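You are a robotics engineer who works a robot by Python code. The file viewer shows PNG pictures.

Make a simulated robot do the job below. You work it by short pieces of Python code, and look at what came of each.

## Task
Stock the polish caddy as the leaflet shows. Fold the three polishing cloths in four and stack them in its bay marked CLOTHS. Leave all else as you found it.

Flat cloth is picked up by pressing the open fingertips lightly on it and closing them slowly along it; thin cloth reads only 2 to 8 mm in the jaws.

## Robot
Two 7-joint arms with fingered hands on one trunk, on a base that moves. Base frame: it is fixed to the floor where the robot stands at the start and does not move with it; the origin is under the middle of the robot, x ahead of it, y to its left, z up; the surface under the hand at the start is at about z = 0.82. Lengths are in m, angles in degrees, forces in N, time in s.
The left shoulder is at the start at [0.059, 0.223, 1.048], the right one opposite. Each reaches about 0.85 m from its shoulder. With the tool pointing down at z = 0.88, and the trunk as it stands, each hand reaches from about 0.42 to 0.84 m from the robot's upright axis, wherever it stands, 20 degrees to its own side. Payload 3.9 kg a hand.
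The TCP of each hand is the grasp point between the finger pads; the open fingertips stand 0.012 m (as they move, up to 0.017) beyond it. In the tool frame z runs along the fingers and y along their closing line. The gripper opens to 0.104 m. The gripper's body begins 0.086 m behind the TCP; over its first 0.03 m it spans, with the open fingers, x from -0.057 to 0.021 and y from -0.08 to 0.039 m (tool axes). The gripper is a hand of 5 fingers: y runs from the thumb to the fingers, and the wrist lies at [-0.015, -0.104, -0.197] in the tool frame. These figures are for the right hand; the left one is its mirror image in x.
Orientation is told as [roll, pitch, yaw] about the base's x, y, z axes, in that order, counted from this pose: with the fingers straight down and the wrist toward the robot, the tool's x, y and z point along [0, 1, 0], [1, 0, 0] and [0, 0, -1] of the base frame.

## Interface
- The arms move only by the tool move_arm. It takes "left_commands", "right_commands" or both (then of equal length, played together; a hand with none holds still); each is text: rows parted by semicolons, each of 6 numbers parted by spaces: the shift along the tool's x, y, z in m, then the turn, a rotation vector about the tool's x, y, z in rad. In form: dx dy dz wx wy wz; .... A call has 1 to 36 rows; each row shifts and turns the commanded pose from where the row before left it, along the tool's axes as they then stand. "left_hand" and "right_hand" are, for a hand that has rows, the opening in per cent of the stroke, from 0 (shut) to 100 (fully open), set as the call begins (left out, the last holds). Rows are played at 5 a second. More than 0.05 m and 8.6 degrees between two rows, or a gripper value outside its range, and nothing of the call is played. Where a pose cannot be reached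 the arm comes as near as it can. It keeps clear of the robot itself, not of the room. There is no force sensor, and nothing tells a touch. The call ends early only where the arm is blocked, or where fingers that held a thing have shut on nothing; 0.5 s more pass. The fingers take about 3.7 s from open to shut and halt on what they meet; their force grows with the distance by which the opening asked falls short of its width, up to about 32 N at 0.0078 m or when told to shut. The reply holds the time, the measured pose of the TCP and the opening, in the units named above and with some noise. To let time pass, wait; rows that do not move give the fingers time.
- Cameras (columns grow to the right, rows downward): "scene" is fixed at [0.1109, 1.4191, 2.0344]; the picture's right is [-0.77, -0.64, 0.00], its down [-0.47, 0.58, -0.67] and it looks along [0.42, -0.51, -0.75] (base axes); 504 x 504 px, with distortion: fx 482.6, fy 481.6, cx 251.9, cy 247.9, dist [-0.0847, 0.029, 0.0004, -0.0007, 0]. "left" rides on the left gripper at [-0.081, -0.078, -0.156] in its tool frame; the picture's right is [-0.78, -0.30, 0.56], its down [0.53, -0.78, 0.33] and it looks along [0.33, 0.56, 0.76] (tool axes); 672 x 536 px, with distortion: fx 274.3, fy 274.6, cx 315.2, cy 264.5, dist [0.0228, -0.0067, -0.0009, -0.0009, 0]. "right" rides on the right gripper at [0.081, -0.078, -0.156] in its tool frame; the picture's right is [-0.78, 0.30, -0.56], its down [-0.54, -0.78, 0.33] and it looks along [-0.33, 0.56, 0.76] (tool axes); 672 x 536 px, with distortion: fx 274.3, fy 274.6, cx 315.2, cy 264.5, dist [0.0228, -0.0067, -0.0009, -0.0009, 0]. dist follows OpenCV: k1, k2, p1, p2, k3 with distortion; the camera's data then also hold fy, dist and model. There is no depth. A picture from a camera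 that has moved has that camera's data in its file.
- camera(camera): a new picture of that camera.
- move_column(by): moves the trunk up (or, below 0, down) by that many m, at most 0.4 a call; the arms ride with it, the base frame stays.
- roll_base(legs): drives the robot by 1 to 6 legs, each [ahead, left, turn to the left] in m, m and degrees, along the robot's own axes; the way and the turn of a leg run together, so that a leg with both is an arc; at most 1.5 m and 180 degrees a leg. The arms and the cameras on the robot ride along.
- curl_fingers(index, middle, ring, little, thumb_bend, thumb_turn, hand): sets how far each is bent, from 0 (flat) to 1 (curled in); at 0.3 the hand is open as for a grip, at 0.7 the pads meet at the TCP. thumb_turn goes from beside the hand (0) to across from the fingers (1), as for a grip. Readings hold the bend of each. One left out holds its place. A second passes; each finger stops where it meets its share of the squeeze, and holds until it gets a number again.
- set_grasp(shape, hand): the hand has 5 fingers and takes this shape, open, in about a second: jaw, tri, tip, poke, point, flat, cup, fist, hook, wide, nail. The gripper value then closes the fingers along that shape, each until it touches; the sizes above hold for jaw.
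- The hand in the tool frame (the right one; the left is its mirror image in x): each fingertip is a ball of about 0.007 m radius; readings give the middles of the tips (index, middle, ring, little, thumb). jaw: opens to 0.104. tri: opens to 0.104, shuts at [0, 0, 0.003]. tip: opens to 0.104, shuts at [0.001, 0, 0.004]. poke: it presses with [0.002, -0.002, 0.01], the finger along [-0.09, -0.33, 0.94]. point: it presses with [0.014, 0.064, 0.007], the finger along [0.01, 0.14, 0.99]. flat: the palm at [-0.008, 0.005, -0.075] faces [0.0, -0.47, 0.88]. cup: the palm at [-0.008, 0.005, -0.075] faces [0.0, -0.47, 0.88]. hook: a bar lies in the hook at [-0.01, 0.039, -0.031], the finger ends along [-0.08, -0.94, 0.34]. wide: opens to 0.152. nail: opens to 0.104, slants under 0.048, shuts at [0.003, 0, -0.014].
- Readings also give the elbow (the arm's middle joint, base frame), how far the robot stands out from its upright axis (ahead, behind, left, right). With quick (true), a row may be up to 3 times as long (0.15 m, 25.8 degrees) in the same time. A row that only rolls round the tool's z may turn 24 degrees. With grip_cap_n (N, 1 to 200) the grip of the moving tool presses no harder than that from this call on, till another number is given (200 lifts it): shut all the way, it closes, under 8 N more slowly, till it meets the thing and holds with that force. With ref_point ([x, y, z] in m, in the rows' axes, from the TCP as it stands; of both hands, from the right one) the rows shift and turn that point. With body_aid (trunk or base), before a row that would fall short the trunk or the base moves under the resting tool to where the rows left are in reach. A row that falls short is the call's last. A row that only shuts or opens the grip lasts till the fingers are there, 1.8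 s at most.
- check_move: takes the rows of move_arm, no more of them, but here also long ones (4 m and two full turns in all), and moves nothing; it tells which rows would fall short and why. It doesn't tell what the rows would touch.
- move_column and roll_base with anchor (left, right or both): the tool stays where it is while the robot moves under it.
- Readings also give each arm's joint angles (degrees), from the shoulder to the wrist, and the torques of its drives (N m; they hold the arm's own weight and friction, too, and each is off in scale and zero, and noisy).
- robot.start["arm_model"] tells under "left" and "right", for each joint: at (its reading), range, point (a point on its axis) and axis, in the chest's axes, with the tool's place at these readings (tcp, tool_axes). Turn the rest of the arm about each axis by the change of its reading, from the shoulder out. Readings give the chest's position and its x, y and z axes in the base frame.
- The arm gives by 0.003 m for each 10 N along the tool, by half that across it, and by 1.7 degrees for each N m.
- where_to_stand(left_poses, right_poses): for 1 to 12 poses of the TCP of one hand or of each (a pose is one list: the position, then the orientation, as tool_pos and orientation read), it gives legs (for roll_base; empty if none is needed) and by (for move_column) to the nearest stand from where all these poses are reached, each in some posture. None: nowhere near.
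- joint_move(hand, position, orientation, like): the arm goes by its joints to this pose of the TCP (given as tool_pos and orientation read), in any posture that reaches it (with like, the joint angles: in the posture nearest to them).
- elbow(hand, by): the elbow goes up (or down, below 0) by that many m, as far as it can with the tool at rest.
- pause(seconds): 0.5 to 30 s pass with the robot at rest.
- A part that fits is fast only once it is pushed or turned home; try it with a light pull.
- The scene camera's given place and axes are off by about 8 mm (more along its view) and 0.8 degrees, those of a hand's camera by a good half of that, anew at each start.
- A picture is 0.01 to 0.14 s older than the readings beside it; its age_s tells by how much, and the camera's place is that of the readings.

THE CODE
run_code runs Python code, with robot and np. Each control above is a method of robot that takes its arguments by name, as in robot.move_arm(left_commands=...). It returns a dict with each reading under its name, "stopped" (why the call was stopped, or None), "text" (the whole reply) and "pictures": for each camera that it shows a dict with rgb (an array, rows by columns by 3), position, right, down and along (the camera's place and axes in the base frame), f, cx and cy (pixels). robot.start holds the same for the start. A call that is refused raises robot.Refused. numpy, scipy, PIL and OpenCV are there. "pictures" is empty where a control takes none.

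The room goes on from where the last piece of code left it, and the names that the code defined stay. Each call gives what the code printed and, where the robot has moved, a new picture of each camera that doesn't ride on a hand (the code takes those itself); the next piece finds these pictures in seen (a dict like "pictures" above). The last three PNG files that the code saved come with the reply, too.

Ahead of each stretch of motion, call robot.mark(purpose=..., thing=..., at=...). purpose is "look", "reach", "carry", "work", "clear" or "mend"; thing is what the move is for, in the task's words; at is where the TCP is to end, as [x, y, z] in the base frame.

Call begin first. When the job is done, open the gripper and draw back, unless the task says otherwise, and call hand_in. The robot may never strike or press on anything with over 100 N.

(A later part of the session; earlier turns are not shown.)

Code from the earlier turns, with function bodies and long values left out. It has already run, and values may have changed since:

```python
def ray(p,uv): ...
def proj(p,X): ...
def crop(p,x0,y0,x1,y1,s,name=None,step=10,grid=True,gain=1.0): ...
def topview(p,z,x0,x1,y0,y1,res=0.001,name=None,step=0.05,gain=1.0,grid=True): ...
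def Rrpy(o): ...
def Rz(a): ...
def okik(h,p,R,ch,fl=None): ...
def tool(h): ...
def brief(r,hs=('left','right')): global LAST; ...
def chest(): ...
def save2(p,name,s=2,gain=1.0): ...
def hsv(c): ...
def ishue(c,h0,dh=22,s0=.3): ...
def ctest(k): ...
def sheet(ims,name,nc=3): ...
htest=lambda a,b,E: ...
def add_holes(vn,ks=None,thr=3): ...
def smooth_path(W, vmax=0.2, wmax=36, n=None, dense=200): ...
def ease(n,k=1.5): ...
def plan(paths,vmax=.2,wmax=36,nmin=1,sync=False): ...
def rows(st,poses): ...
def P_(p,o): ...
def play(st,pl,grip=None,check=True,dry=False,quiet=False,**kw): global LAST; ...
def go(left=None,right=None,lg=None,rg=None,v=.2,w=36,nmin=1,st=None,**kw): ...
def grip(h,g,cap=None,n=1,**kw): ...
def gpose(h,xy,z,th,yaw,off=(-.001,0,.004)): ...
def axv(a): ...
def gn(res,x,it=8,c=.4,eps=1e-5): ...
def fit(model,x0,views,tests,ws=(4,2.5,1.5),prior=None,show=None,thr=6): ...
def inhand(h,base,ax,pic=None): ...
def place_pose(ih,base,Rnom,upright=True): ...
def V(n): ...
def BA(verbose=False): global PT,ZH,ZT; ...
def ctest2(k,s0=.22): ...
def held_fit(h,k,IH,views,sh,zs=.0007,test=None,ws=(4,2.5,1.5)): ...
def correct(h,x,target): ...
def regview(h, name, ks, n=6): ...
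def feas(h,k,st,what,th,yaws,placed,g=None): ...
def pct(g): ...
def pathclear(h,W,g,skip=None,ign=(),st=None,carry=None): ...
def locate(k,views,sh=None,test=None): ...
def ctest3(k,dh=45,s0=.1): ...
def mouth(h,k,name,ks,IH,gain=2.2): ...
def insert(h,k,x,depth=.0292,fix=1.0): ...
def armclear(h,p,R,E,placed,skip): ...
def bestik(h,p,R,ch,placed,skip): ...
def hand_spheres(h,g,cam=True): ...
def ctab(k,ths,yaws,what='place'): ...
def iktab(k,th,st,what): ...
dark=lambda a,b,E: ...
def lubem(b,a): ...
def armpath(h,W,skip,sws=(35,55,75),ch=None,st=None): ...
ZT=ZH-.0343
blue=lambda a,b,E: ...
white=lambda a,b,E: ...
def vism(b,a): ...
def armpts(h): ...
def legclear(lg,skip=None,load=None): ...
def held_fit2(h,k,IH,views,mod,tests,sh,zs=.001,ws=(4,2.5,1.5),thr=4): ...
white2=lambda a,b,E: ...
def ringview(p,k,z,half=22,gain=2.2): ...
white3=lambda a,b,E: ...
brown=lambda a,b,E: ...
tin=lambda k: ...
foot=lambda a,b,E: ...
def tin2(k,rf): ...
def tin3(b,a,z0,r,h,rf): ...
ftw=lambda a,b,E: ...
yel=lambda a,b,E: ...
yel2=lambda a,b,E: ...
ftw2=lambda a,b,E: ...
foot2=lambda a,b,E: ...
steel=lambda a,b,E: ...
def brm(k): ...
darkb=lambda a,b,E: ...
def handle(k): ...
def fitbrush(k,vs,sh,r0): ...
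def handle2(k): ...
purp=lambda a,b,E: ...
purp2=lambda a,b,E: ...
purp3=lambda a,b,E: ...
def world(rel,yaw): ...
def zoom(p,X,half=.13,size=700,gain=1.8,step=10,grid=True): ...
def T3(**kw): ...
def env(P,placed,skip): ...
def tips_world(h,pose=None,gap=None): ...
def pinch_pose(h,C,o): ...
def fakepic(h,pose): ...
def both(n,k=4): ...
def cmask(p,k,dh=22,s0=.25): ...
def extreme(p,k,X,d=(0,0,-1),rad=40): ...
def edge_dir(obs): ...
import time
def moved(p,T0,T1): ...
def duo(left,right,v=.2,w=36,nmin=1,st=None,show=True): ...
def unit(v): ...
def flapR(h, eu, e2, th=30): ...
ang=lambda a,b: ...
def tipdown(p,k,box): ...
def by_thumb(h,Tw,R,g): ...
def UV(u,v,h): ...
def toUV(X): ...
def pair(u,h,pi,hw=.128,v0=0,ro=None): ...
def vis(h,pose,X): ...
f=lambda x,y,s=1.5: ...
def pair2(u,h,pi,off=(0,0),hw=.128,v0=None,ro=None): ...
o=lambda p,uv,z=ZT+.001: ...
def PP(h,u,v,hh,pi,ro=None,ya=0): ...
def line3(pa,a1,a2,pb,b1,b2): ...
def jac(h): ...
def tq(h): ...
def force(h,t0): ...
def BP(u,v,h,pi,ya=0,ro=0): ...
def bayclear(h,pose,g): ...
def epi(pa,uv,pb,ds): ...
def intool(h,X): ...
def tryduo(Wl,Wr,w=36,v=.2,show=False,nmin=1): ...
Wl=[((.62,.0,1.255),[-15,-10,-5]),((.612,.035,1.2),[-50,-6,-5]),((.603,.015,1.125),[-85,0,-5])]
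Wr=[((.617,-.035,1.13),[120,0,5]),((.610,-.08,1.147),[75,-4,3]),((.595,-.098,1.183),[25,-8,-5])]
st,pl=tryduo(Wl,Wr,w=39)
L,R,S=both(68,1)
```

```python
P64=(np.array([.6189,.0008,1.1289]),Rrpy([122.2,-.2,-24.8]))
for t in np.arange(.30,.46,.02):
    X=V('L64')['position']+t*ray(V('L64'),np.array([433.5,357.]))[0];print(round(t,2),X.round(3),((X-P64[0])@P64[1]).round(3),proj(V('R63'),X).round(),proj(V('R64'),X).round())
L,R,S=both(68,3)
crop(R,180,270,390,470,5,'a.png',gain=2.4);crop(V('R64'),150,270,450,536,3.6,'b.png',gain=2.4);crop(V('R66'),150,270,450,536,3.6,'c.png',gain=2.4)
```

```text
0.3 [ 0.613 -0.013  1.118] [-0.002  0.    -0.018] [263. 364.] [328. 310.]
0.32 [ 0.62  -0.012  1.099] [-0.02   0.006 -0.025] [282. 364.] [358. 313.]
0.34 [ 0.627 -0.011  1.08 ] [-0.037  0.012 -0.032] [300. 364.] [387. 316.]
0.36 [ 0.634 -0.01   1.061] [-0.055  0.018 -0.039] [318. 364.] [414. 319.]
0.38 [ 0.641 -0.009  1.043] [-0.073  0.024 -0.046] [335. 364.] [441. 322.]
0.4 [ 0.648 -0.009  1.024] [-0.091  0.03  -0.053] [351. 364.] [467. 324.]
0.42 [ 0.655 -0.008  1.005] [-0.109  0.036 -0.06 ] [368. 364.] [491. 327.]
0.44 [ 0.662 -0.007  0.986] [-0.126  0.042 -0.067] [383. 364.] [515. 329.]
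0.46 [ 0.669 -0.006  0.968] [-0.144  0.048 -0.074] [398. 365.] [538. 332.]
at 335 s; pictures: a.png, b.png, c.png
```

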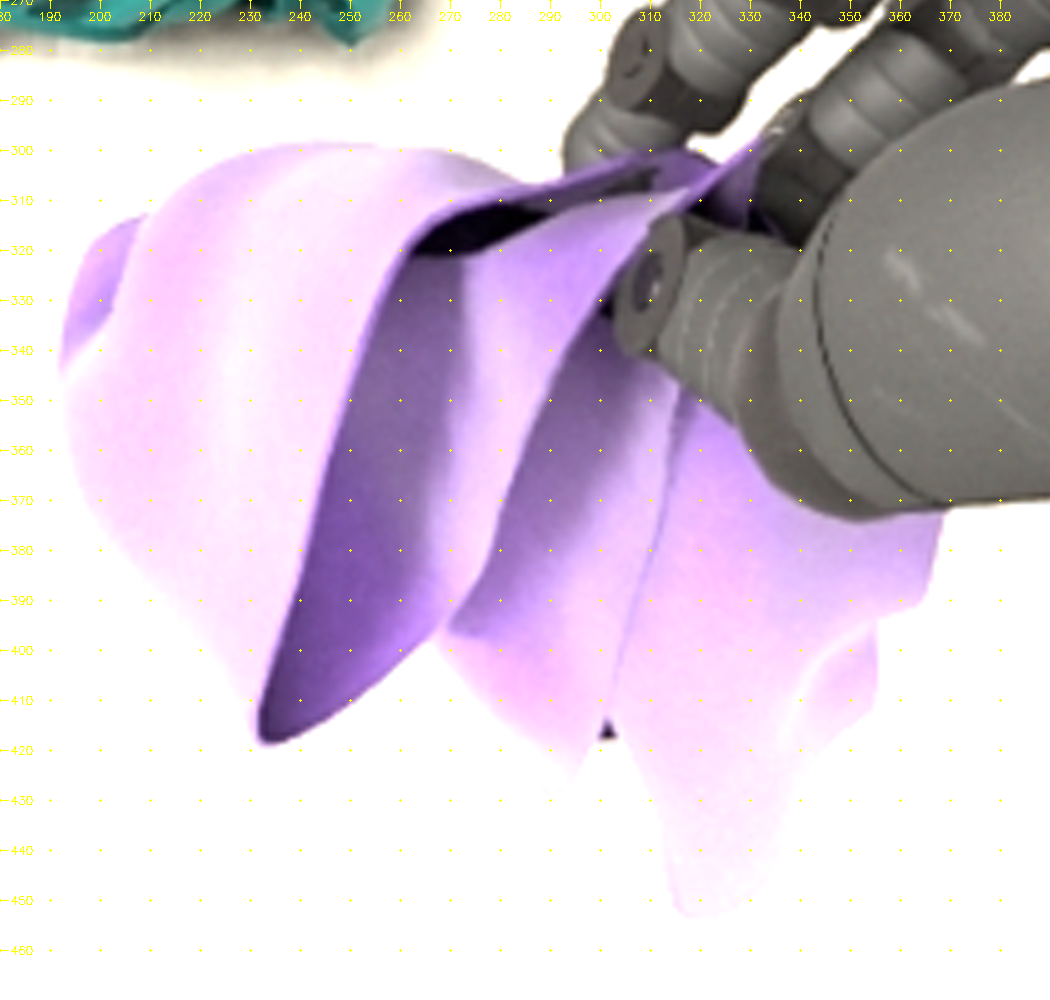

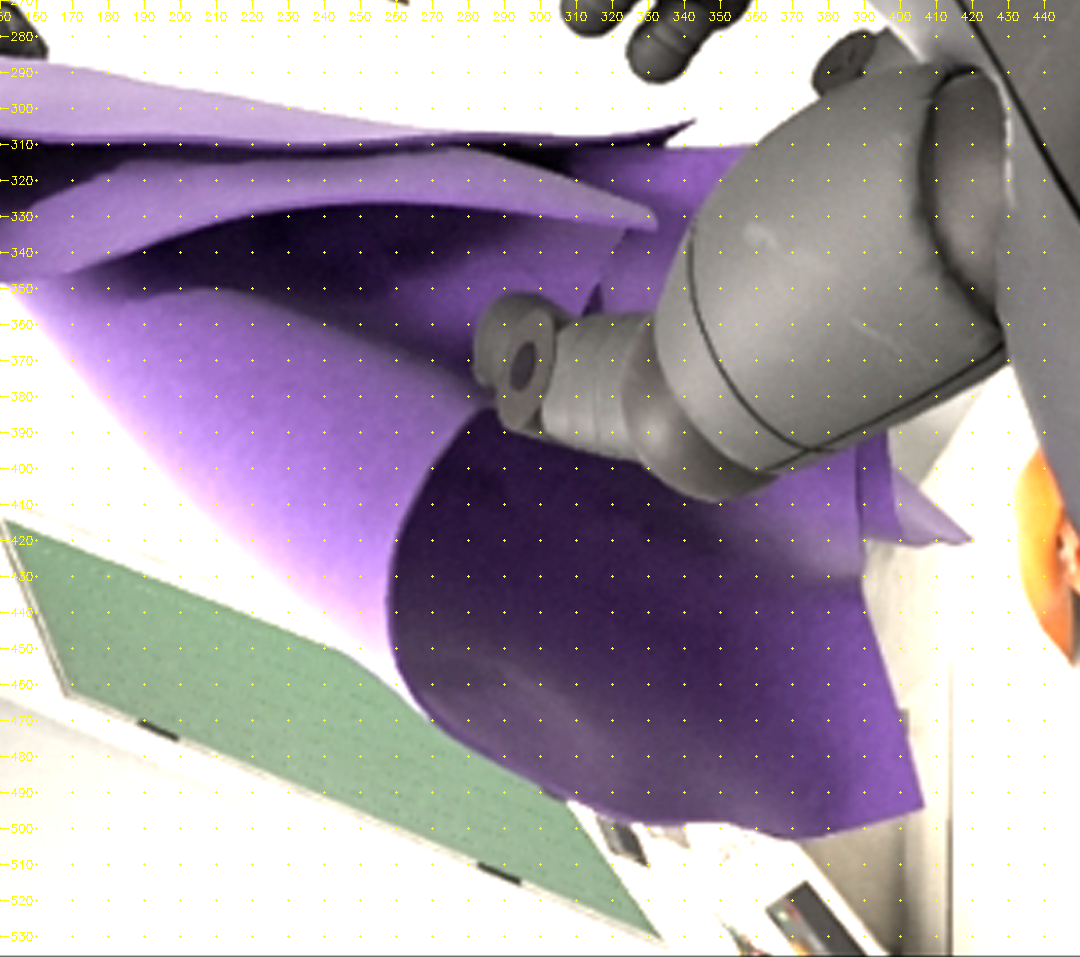

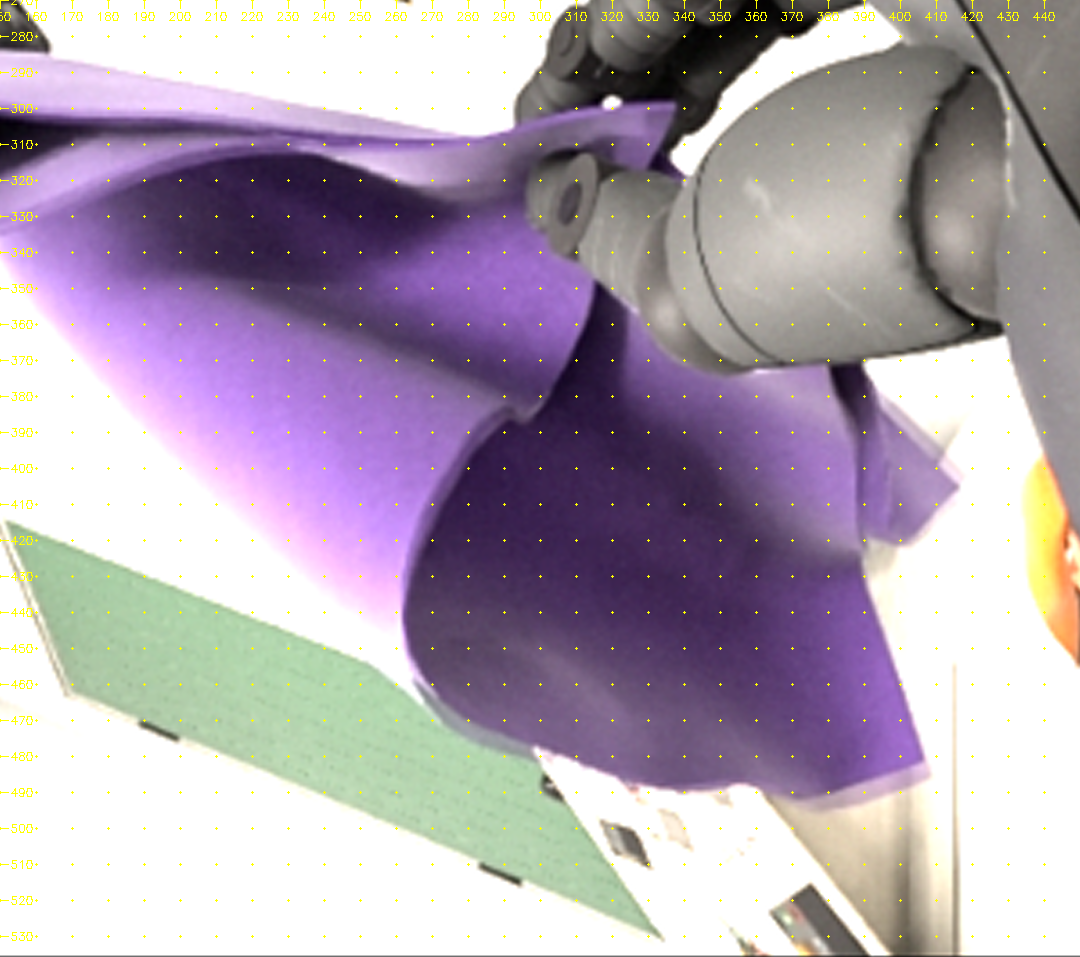

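```python
robot.mark(purpose='mend',thing='purple polishing cloth (free its lower half from the right pinch)',at=[.595,-.096,1.183])
r=robot.curl_fingers(middle=0.55,hand='right');brief(r,('right',));print(r['right_fingertips'],r['right_bend'])
time.sleep(1.2)
L,R,S=both(69,1)
save2(L,'a.png',1.5);save2(R,'b.png',1.5);crop(S,340,40,480,200,6,'c.png',gain=1.5)
```

```text
t 336.4 stopped: None base [0.105, -0.0507, -5.0] chest [0.0895, -0.046, 1.1786]
  right [ 0.5951 -0.0954  1.1827] [25.  -7.9 -5.2] gap 0.0006 q [99.5, 31.1, -67.9, 109.7, 64.4, -81.2, 84.9] el [0.381, -0.451, 1.222]
[[0.0087, 0.0052, 0.0045], [-0.0114, 0.0272, 0.0045], [-0.0249, -0.0046, -0.0651], [-0.0371, -0.0047, -0.0702], [-0.0065, 0.0043, -0.0021]] [0.7, 0.55, 1.0, 1.0, 0.75, 1.0]
at 339 s; pictures: scene, a.png, b.png, c.png
```

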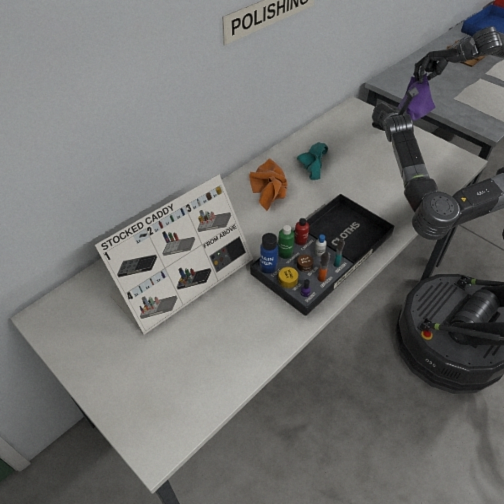

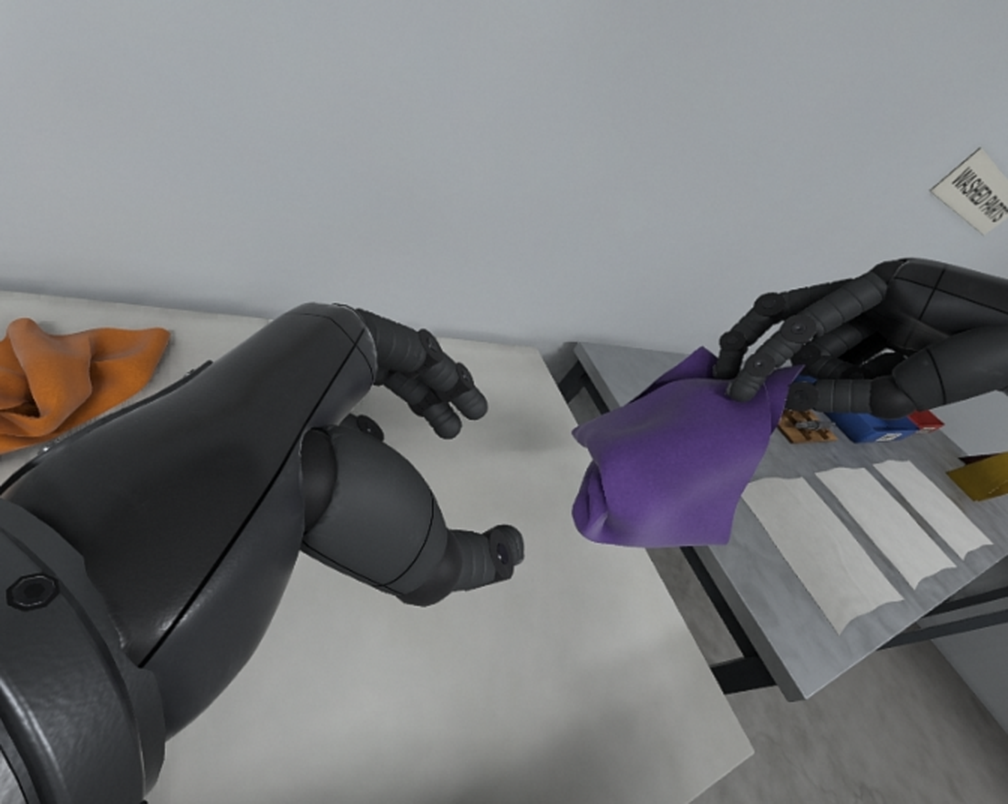

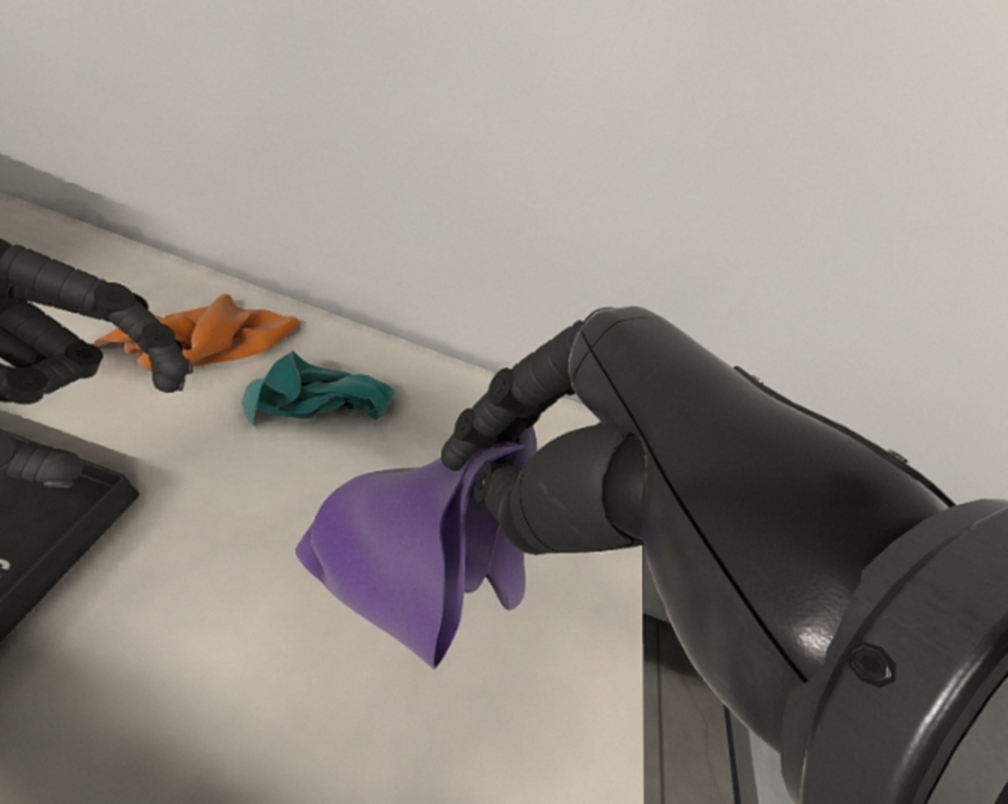

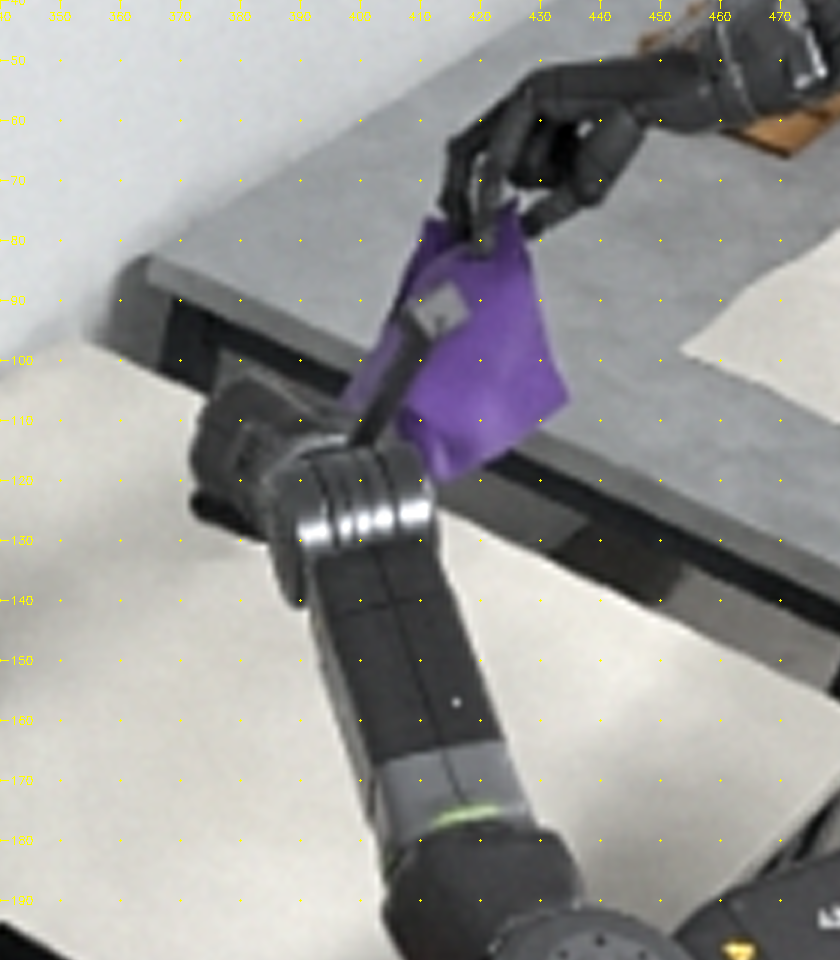

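```python
L,R,S=both(69,4)
crop(L,365,215,555,385,5.5,'a.png',gain=2.0);crop(R,185,270,385,460,5,'b.png',gain=1.9);crop(S,385,60,445,130,14,'c.png',gain=1.6)
```

```text
at 339 s; pictures: a.png, b.png, c.png
```

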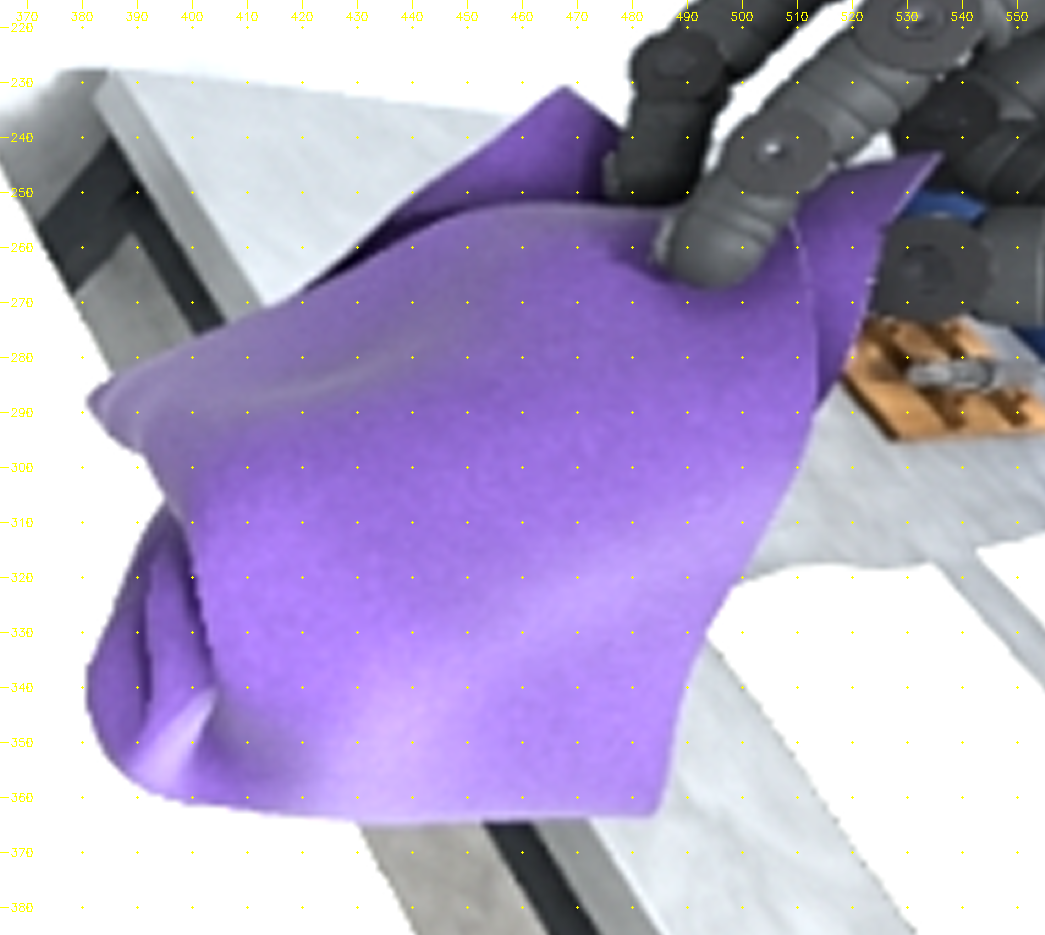

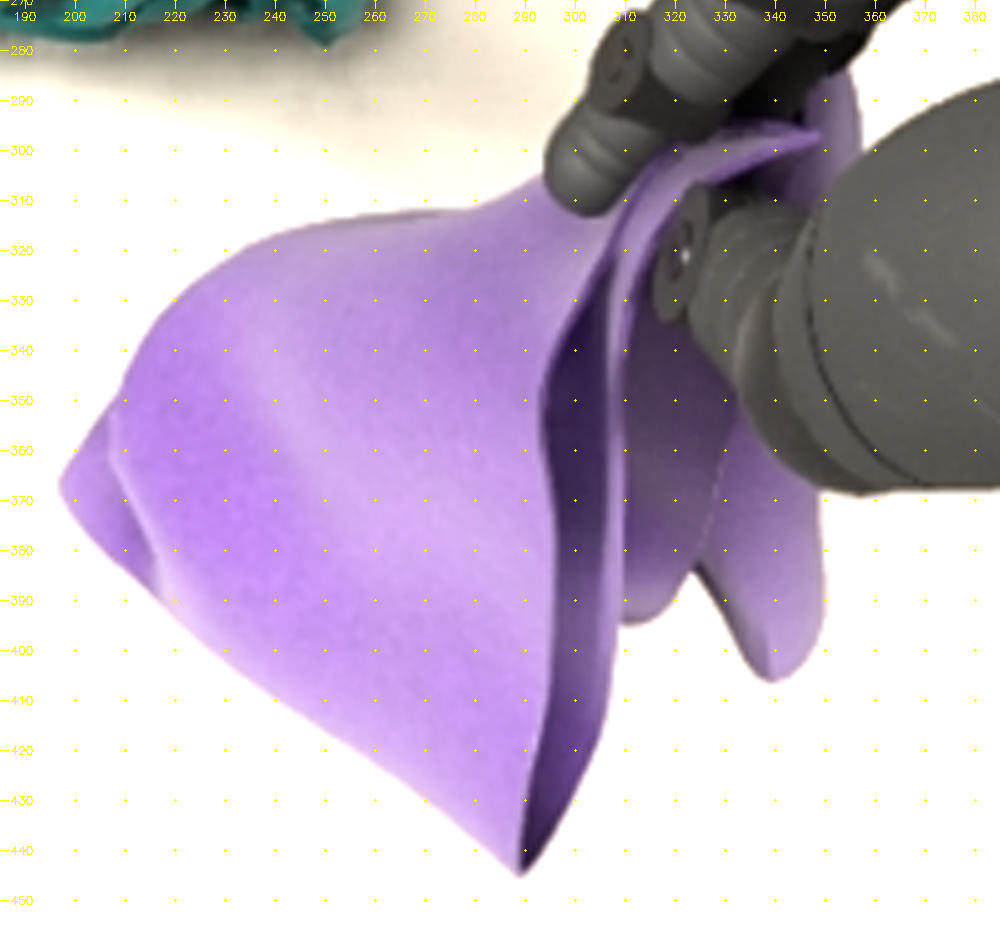

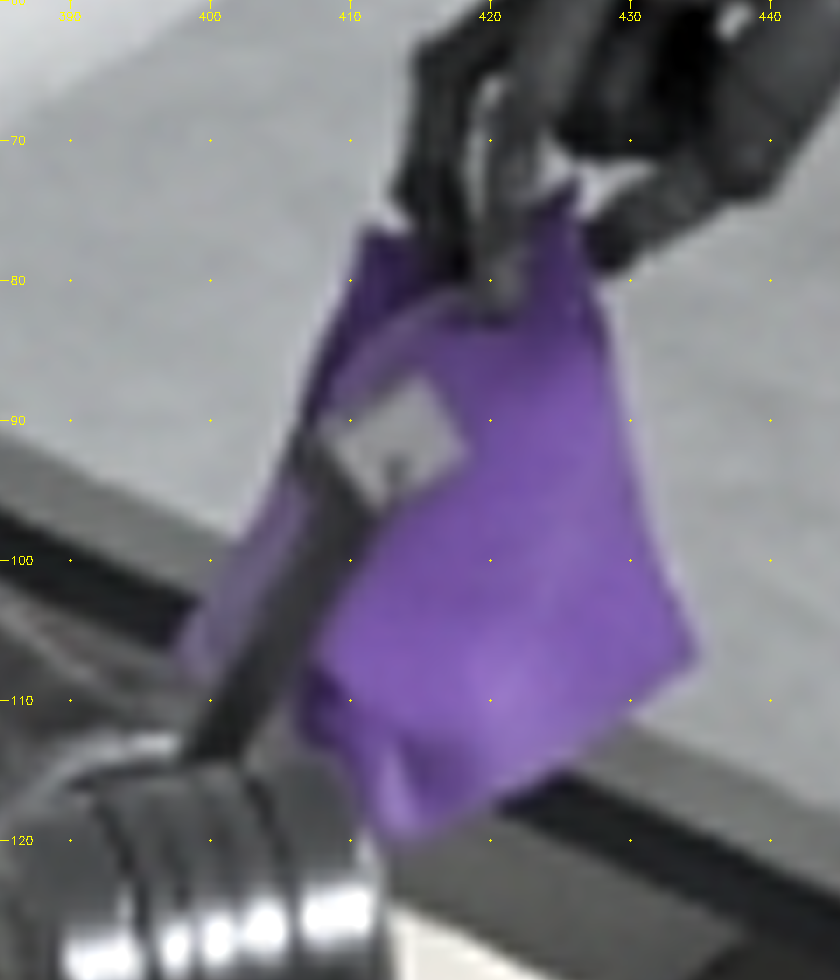

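```python
rp0,rR0=tool('right');ch=chest()
print(T3(L69=(468,230.5),R69=(353,284),S69=(411,76)),T3(L69=(484,363),R69=(289,445)),T3(L69=(381,288),S69=(397,107.5)))
for pos in([.56,-.08,1.25],[.58,-.12,1.27],[.55,-.15,1.27]):
    print(pos,[(ps,round(okik('right',np.array(pos),Rz(ps)@rR0,ch,0))) for ps in(60,80,95,110,125)])
for z in(1.05,1.1):
  for y in(-20,-35,-50): print(z,y,[(r_,round(okik('left',np.array([.65,-.06,z]),Rrpy([r_,0,y]),ch,0))) for r_ in(-105,-120,-135)])
```

```text
[ 0.6485 -0.1241  1.1698] [[-0.4, 3.9], [1.9, -7.4], [0.5, 0.5]]
[ 0.5327 -0.1071  1.1043] [[0.1, 0.2], [0.1, -0.3]]
[ 0.6583 -0.0848  1.0592] [[0.0, 0.0], [-0.0, -0.0]]
[ 0.6485 -0.1241  1.1698] [ 0.5327 -0.1071  1.1043] [ 0.6583 -0.0848  1.0592]
[0.56, -0.08, 1.25] [(60, 30), (80, 25), (95, 14), (110, -99), (125, -99)]
[0.58, -0.12, 1.27] [(60, 30), (80, 18), (95, 5), (110, -99), (125, -99)]
[0.55, -0.15, 1.27] [(60, 30), (80, 20), (95, 11), (110, -6), (125, -99)]
1.05 -20 [(-105, 18), (-120, 30), (-135, 30)]
1.05 -35 [(-105, 30), (-120, 22), (-135, 26)]
1.05 -50 [(-105, 25), (-120, 22), (-135, 25)]
1.1 -20 [(-105, 30), (-120, 30), (-135, 30)]
1.1 -35 [(-105, 30), (-120, 29), (-135, 29)]
1.1 -50 [(-105, 29), (-120, 27), (-135, 26)]
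at 339 s; pictures: none, as the robot has not moved
```

```python
Wr=[(np.array([.56,-.08,1.25]),Rz(85)@rR0)]
Wl=[((.63,.11,1.10),[-92,0,-18]),((.66,.08,1.05),[-120,0,-30])]
x=tryduo(Wl,Wr,w=34,show=True)
pathclear('left',Wl,.05);armpath('left',Wl,None,sws=(20,35,55))
if x:
    robot.mark(purpose='reach',thing='a free corner of the purple polishing cloth',at=[.62,-.01,1.11])
    play(*x)
    r=robot.pause(seconds=1.5);LAST=r
    L,R,S=both(70,1)
    save2(L,'a.png',1.5);save2(R,'b.png',1.5);crop(S,360,20,480,160,7,'c.png',gain=1.5)
```

```text
dist [188, 195, 203, 210, 217, 224, 230, 237, 243, 249, 255, 261, 267, 272, 275]
clear 158 rows 15
{'left': [30, 30, 30, 30, 30, 30, 30, 30, 30, 30, 30, 30, 28, 24, 23], 'right': [30, 30, 30, 30, 30, 30, 30, 30, 30, 30, 30, 30, 27, 23, 21]}
ok rows 15 dist 0.188 0.275
hand 26 mm to caddy at 23/24
arm {20: (12, 29), 35: (15, 18), 55: (15, -2)}
t 343.2 stopped: None base [0.105, -0.0507, -5.0] chest [0.0905, -0.0463, 1.1791]
  left [0.6605 0.0819 1.05  ] [-119.9    0.   -30.2] gap 0.0477 q [38.1, 26.6, -18.3, 60.1, 145.9, -73.9, 13.5] el [0.348, 0.296, 0.95]
  right [ 0.5588 -0.0798  1.2501] [25.1 -7.8 79.9] gap 0.0006 q [99.3, 12.2, -51.7, 57.2, 119.5, -99.3, -16.4] el [0.422, -0.354, 1.231]
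  NOTE ["left joints allow a turn about the tool's z of: [60.0, -80.0]", "right joints allow a turn about the tool's z of: [140.0, -30.0]"]
at 346 s; pictures: scene, a.png, b.png, c.png
```

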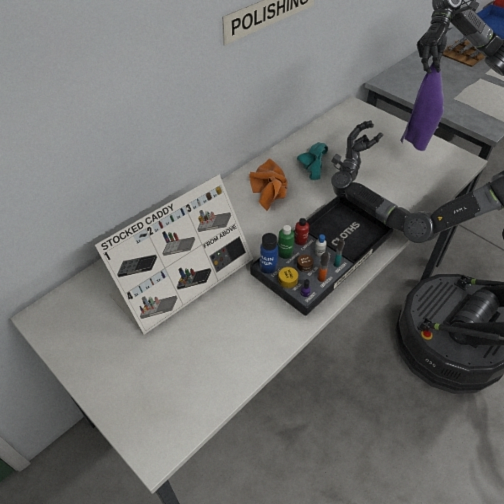

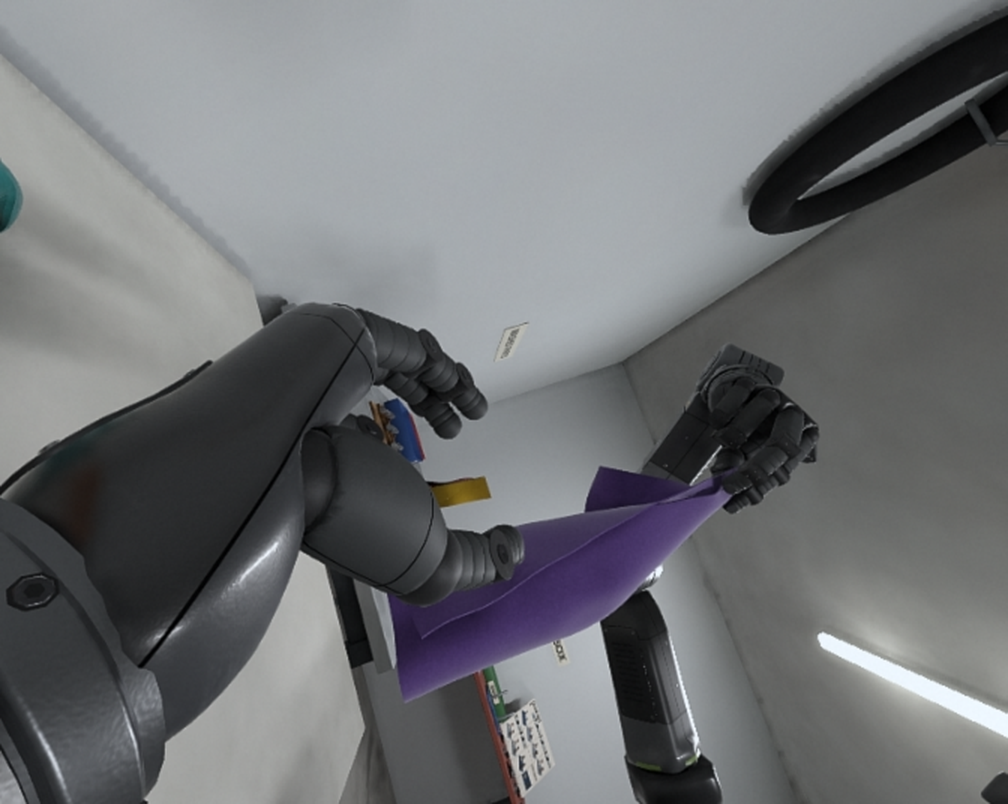

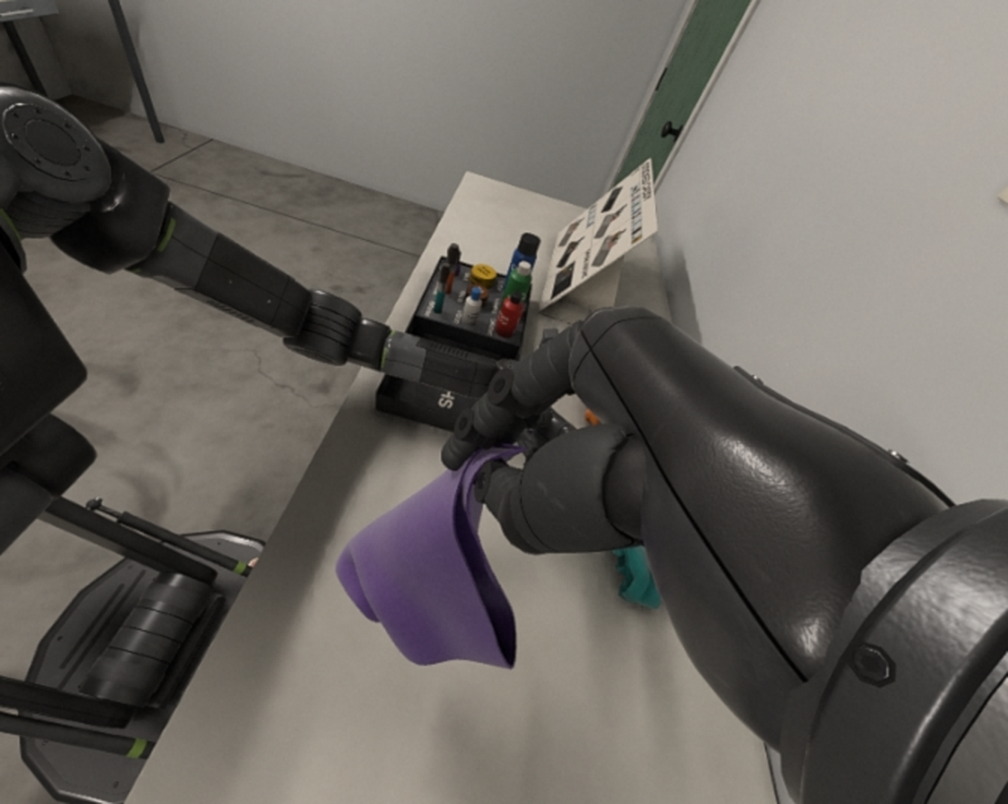

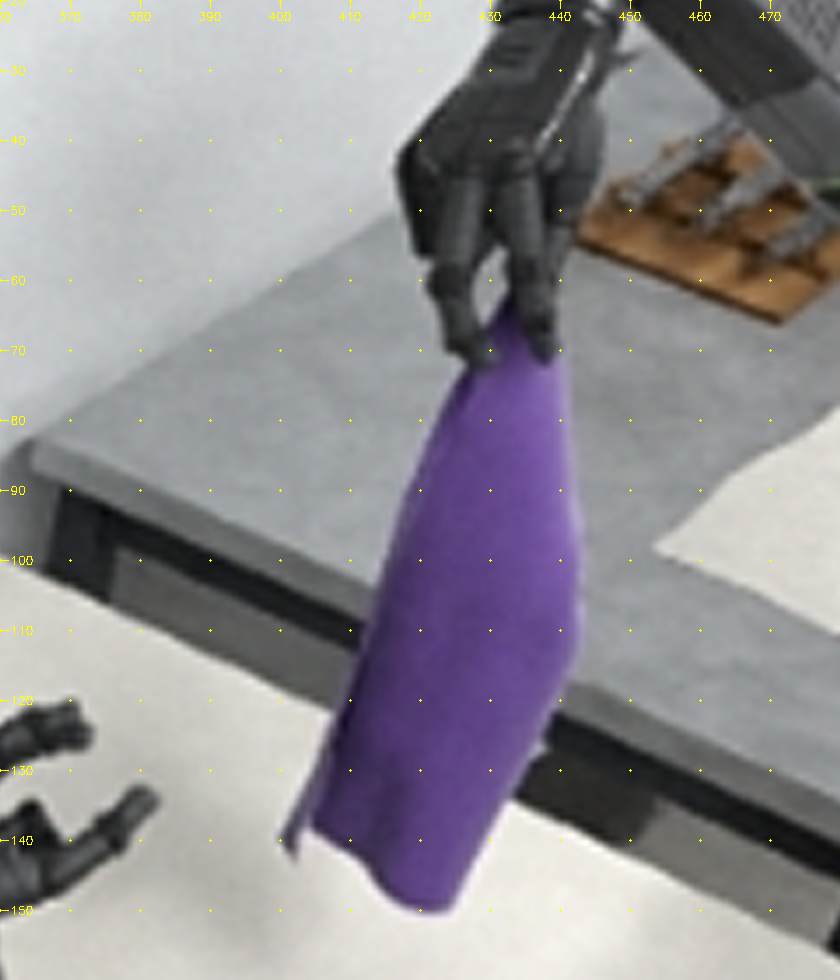

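```python
grip('right',0,cap=20)
time.sleep(1)
L,R,S=both(71,1)
crop(L,230,280,540,490,3.4,'a.png',gain=2.0);crop(R,185,270,400,470,5,'b.png',gain=1.7)
ch=chest()
for pos in([.60,-.08,1.19],[.62,-.12,1.19],[.65,-.15,1.19]):
  for ro in(5,15,25): print(pos,ro,[(y,round(okik('right',np.array(pos),Rrpy([ro,-8,y]),ch,0))) for y in(-5,-20,-35,-50)])
```

```text
t 346.2 stopped: None base [0.105, -0.0507, -5.0] chest [0.0905, -0.0463, 1.1791]
  right [ 0.5588 -0.0799  1.2502] [25.1 -7.8 79.9] gap 0.0101 q [99.3, 12.2, -51.7, 57.2, 119.5, -99.3, -16.5] el [0.422, -0.354, 1.231]
  NOTE ["right joints allow a turn about the tool's z of: [140.0, -30.0]"]
  tips [[0.0096, 0.0072, 0.0046], [-0.0088, 0.0209, 0.0039], [-0.0253, -0.0075, -0.0552], [-0.0358, -0.0081, -0.0625], [0.0004, -0.0084, 0.0029]] bend [0.7, 0.6, 0.95, 0.96, 0.68, 1.0]
[0.6, -0.08, 1.19] 5 [(-5, 20), (-20, 8), (-35, -2), (-50, -11)]
[0.6, -0.08, 1.19] 15 [(-5, 30), (-20, 17), (-35, 4), (-50, -7)]
[0.6, -0.08, 1.19] 25 [(-5, 30), (-20, 26), (-35, 11), (-50, -2)]
[0.62, -0.12, 1.19] 5 [(-5, 25), (-20, 13), (-35, 2), (-50, -8)]
[0.62, -0.12, 1.19] 15 [(-5, 30), (-20, 22), (-35, 9), (-50, -3)]
[0.62, -0.12, 1.19] 25 [(-5, 30), (-20, 30), (-35, 16), (-50, 3)]
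[0.65, -0.15, 1.19] 5 [(-5, 30), (-20, 18), (-35, 7), (-50, -3)]
[0.65, -0.15, 1.19] 15 [(-5, 30), (-20, 27), (-35, 14), (-50, 3)]
[0.65, -0.15, 1.19] 25 [(-5, 30), (-20, 30), (-35, 22), (-50, 9)]
at 348 s; pictures: scene, a.png, b.png
```

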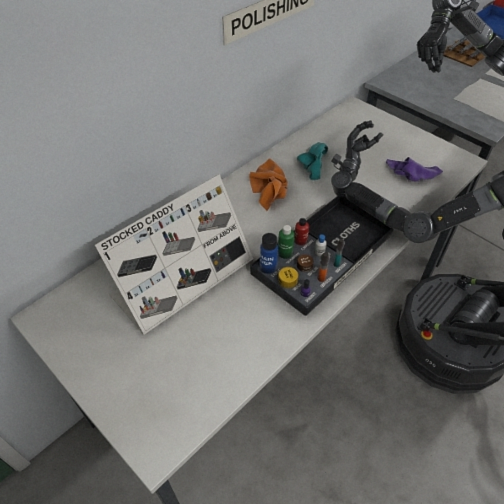

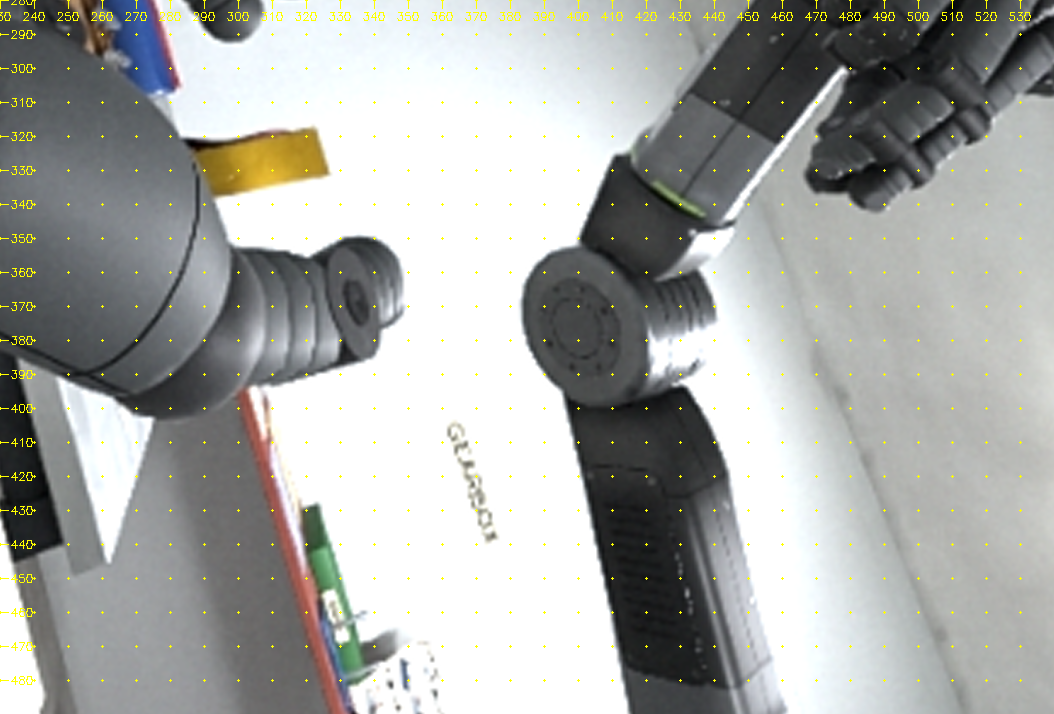

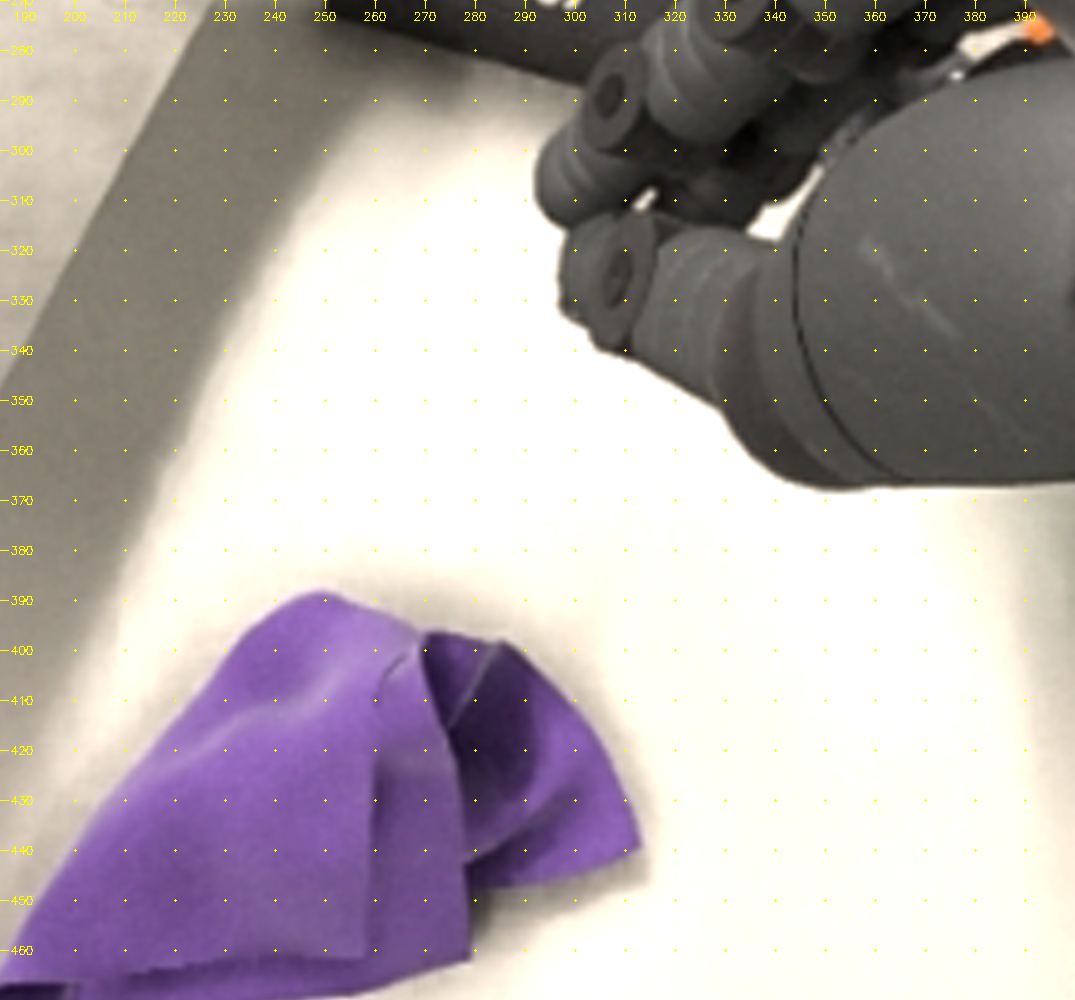

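```python
L,R,S=both(71,4)
crop(R,150,360,350,536,5.5,'a.png',gain=1.5);crop(S,375,145,455,195,13,'b.png',gain=1.3);save2(L,'c.png',1.3)
```

```text
at 348 s; pictures: a.png, b.png, c.png
```

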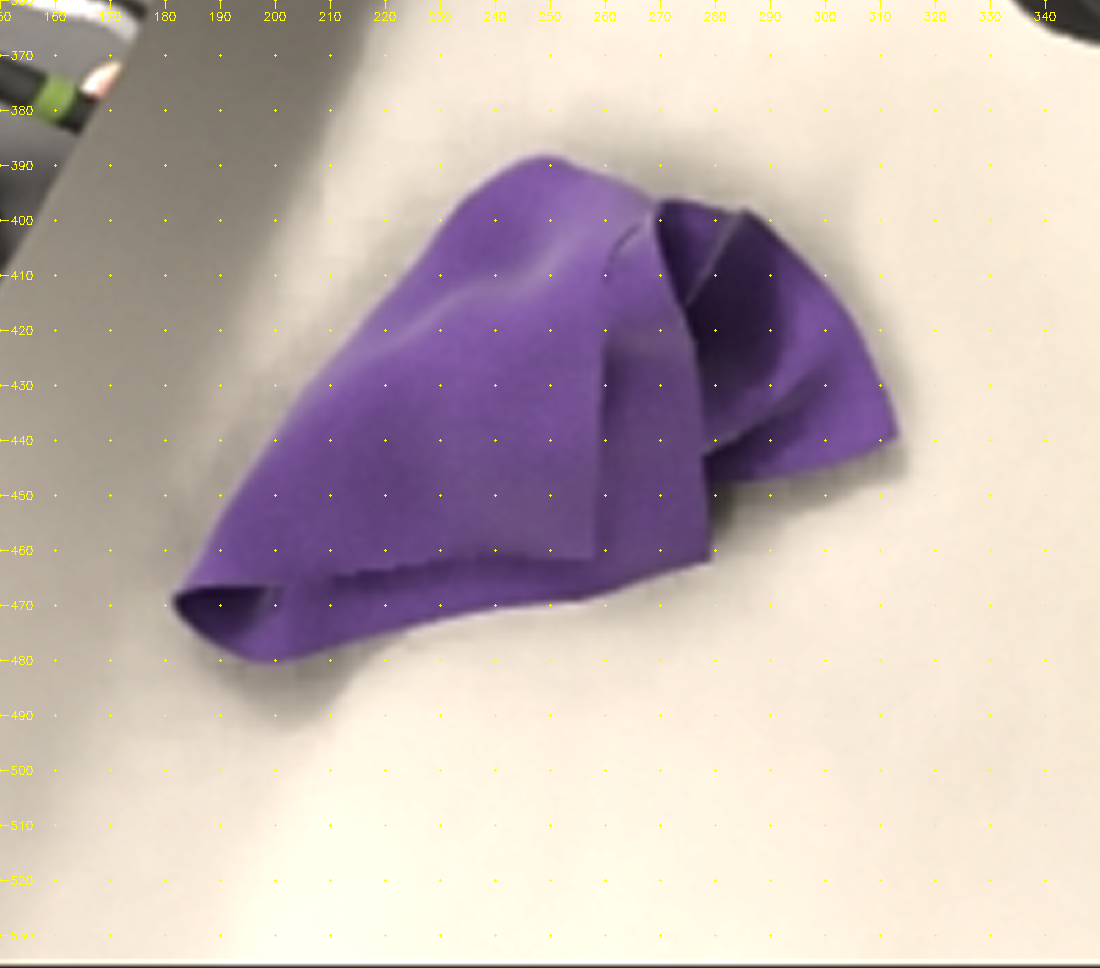

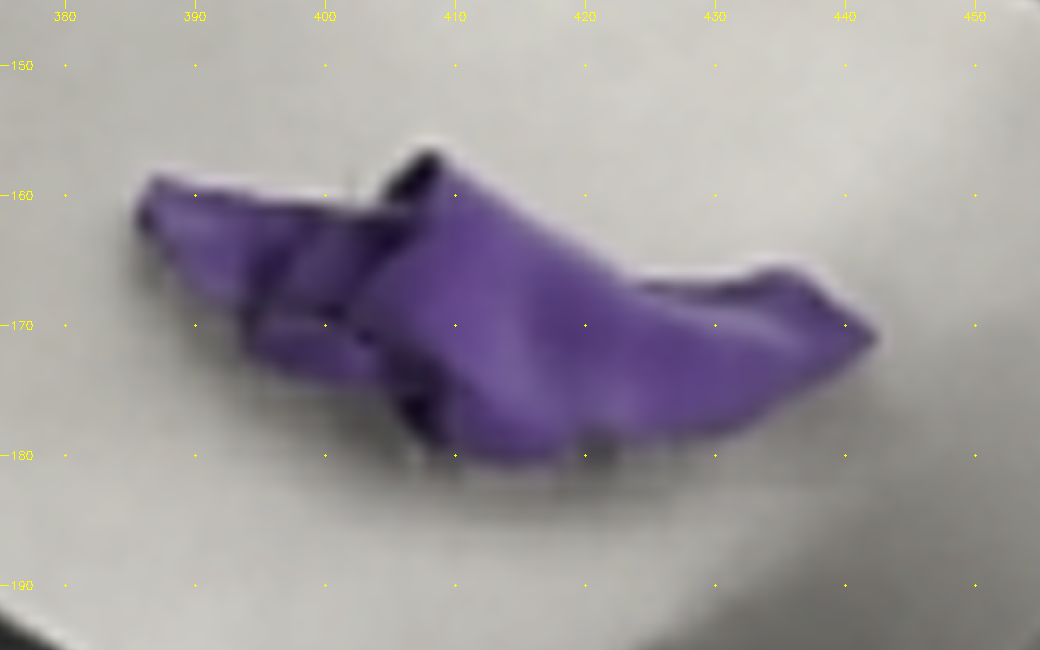

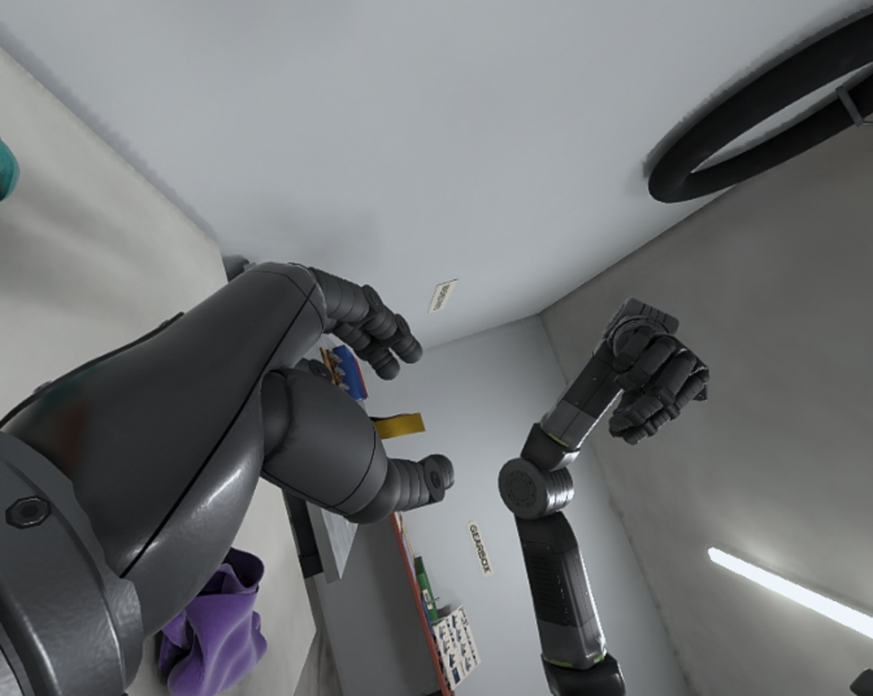

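```python
for nm,r_,s_ in(('k2',(279,462),(408.3,156.3)),('k1',(258,461),(408.3,156.3)),('A',(313.3,439.5),(386.7,158.3)),('A2',(313.3,439.5),(385.5,162)),('P',(181.5,469),(442.5,171))):
    X=T3(R71=r_,S71=s_);print(nm,round(X[2]-ZT,3),proj(L,X).round())
crop(L,105,410,225,536,8,'a.png',gain=1.6)
topview(R,ZT+.02,.38,.68,-.25,.05,res=.0004,name='b.png',gain=1.5);
```

```text
[ 0.5856 -0.1266  0.8511] [[-3.4, 0.4], [-1.3, -0.5]]
k2 0.029 [179. 402.]
[ 0.5678 -0.1256  0.8537] [[7.1, -1.2], [2.8, 0.9]]
k1 0.031 [184. 414.]
[ 0.6481 -0.0839  0.8325] [[0.0, -0.0], [0.0, 0.0]]
A 0.01 [133. 370.]
[ 0.6499 -0.0816  0.8155] [[-0.8, 0.1], [-0.3, -0.2]]
A2 -0.007 [117. 374.]
[ 0.442  -0.151   0.8356] [[-0.4, 0.1], [-0.2, -0.0]]
P 0.013 [203. 502.]
at 348 s; pictures: a.png, b.png
```

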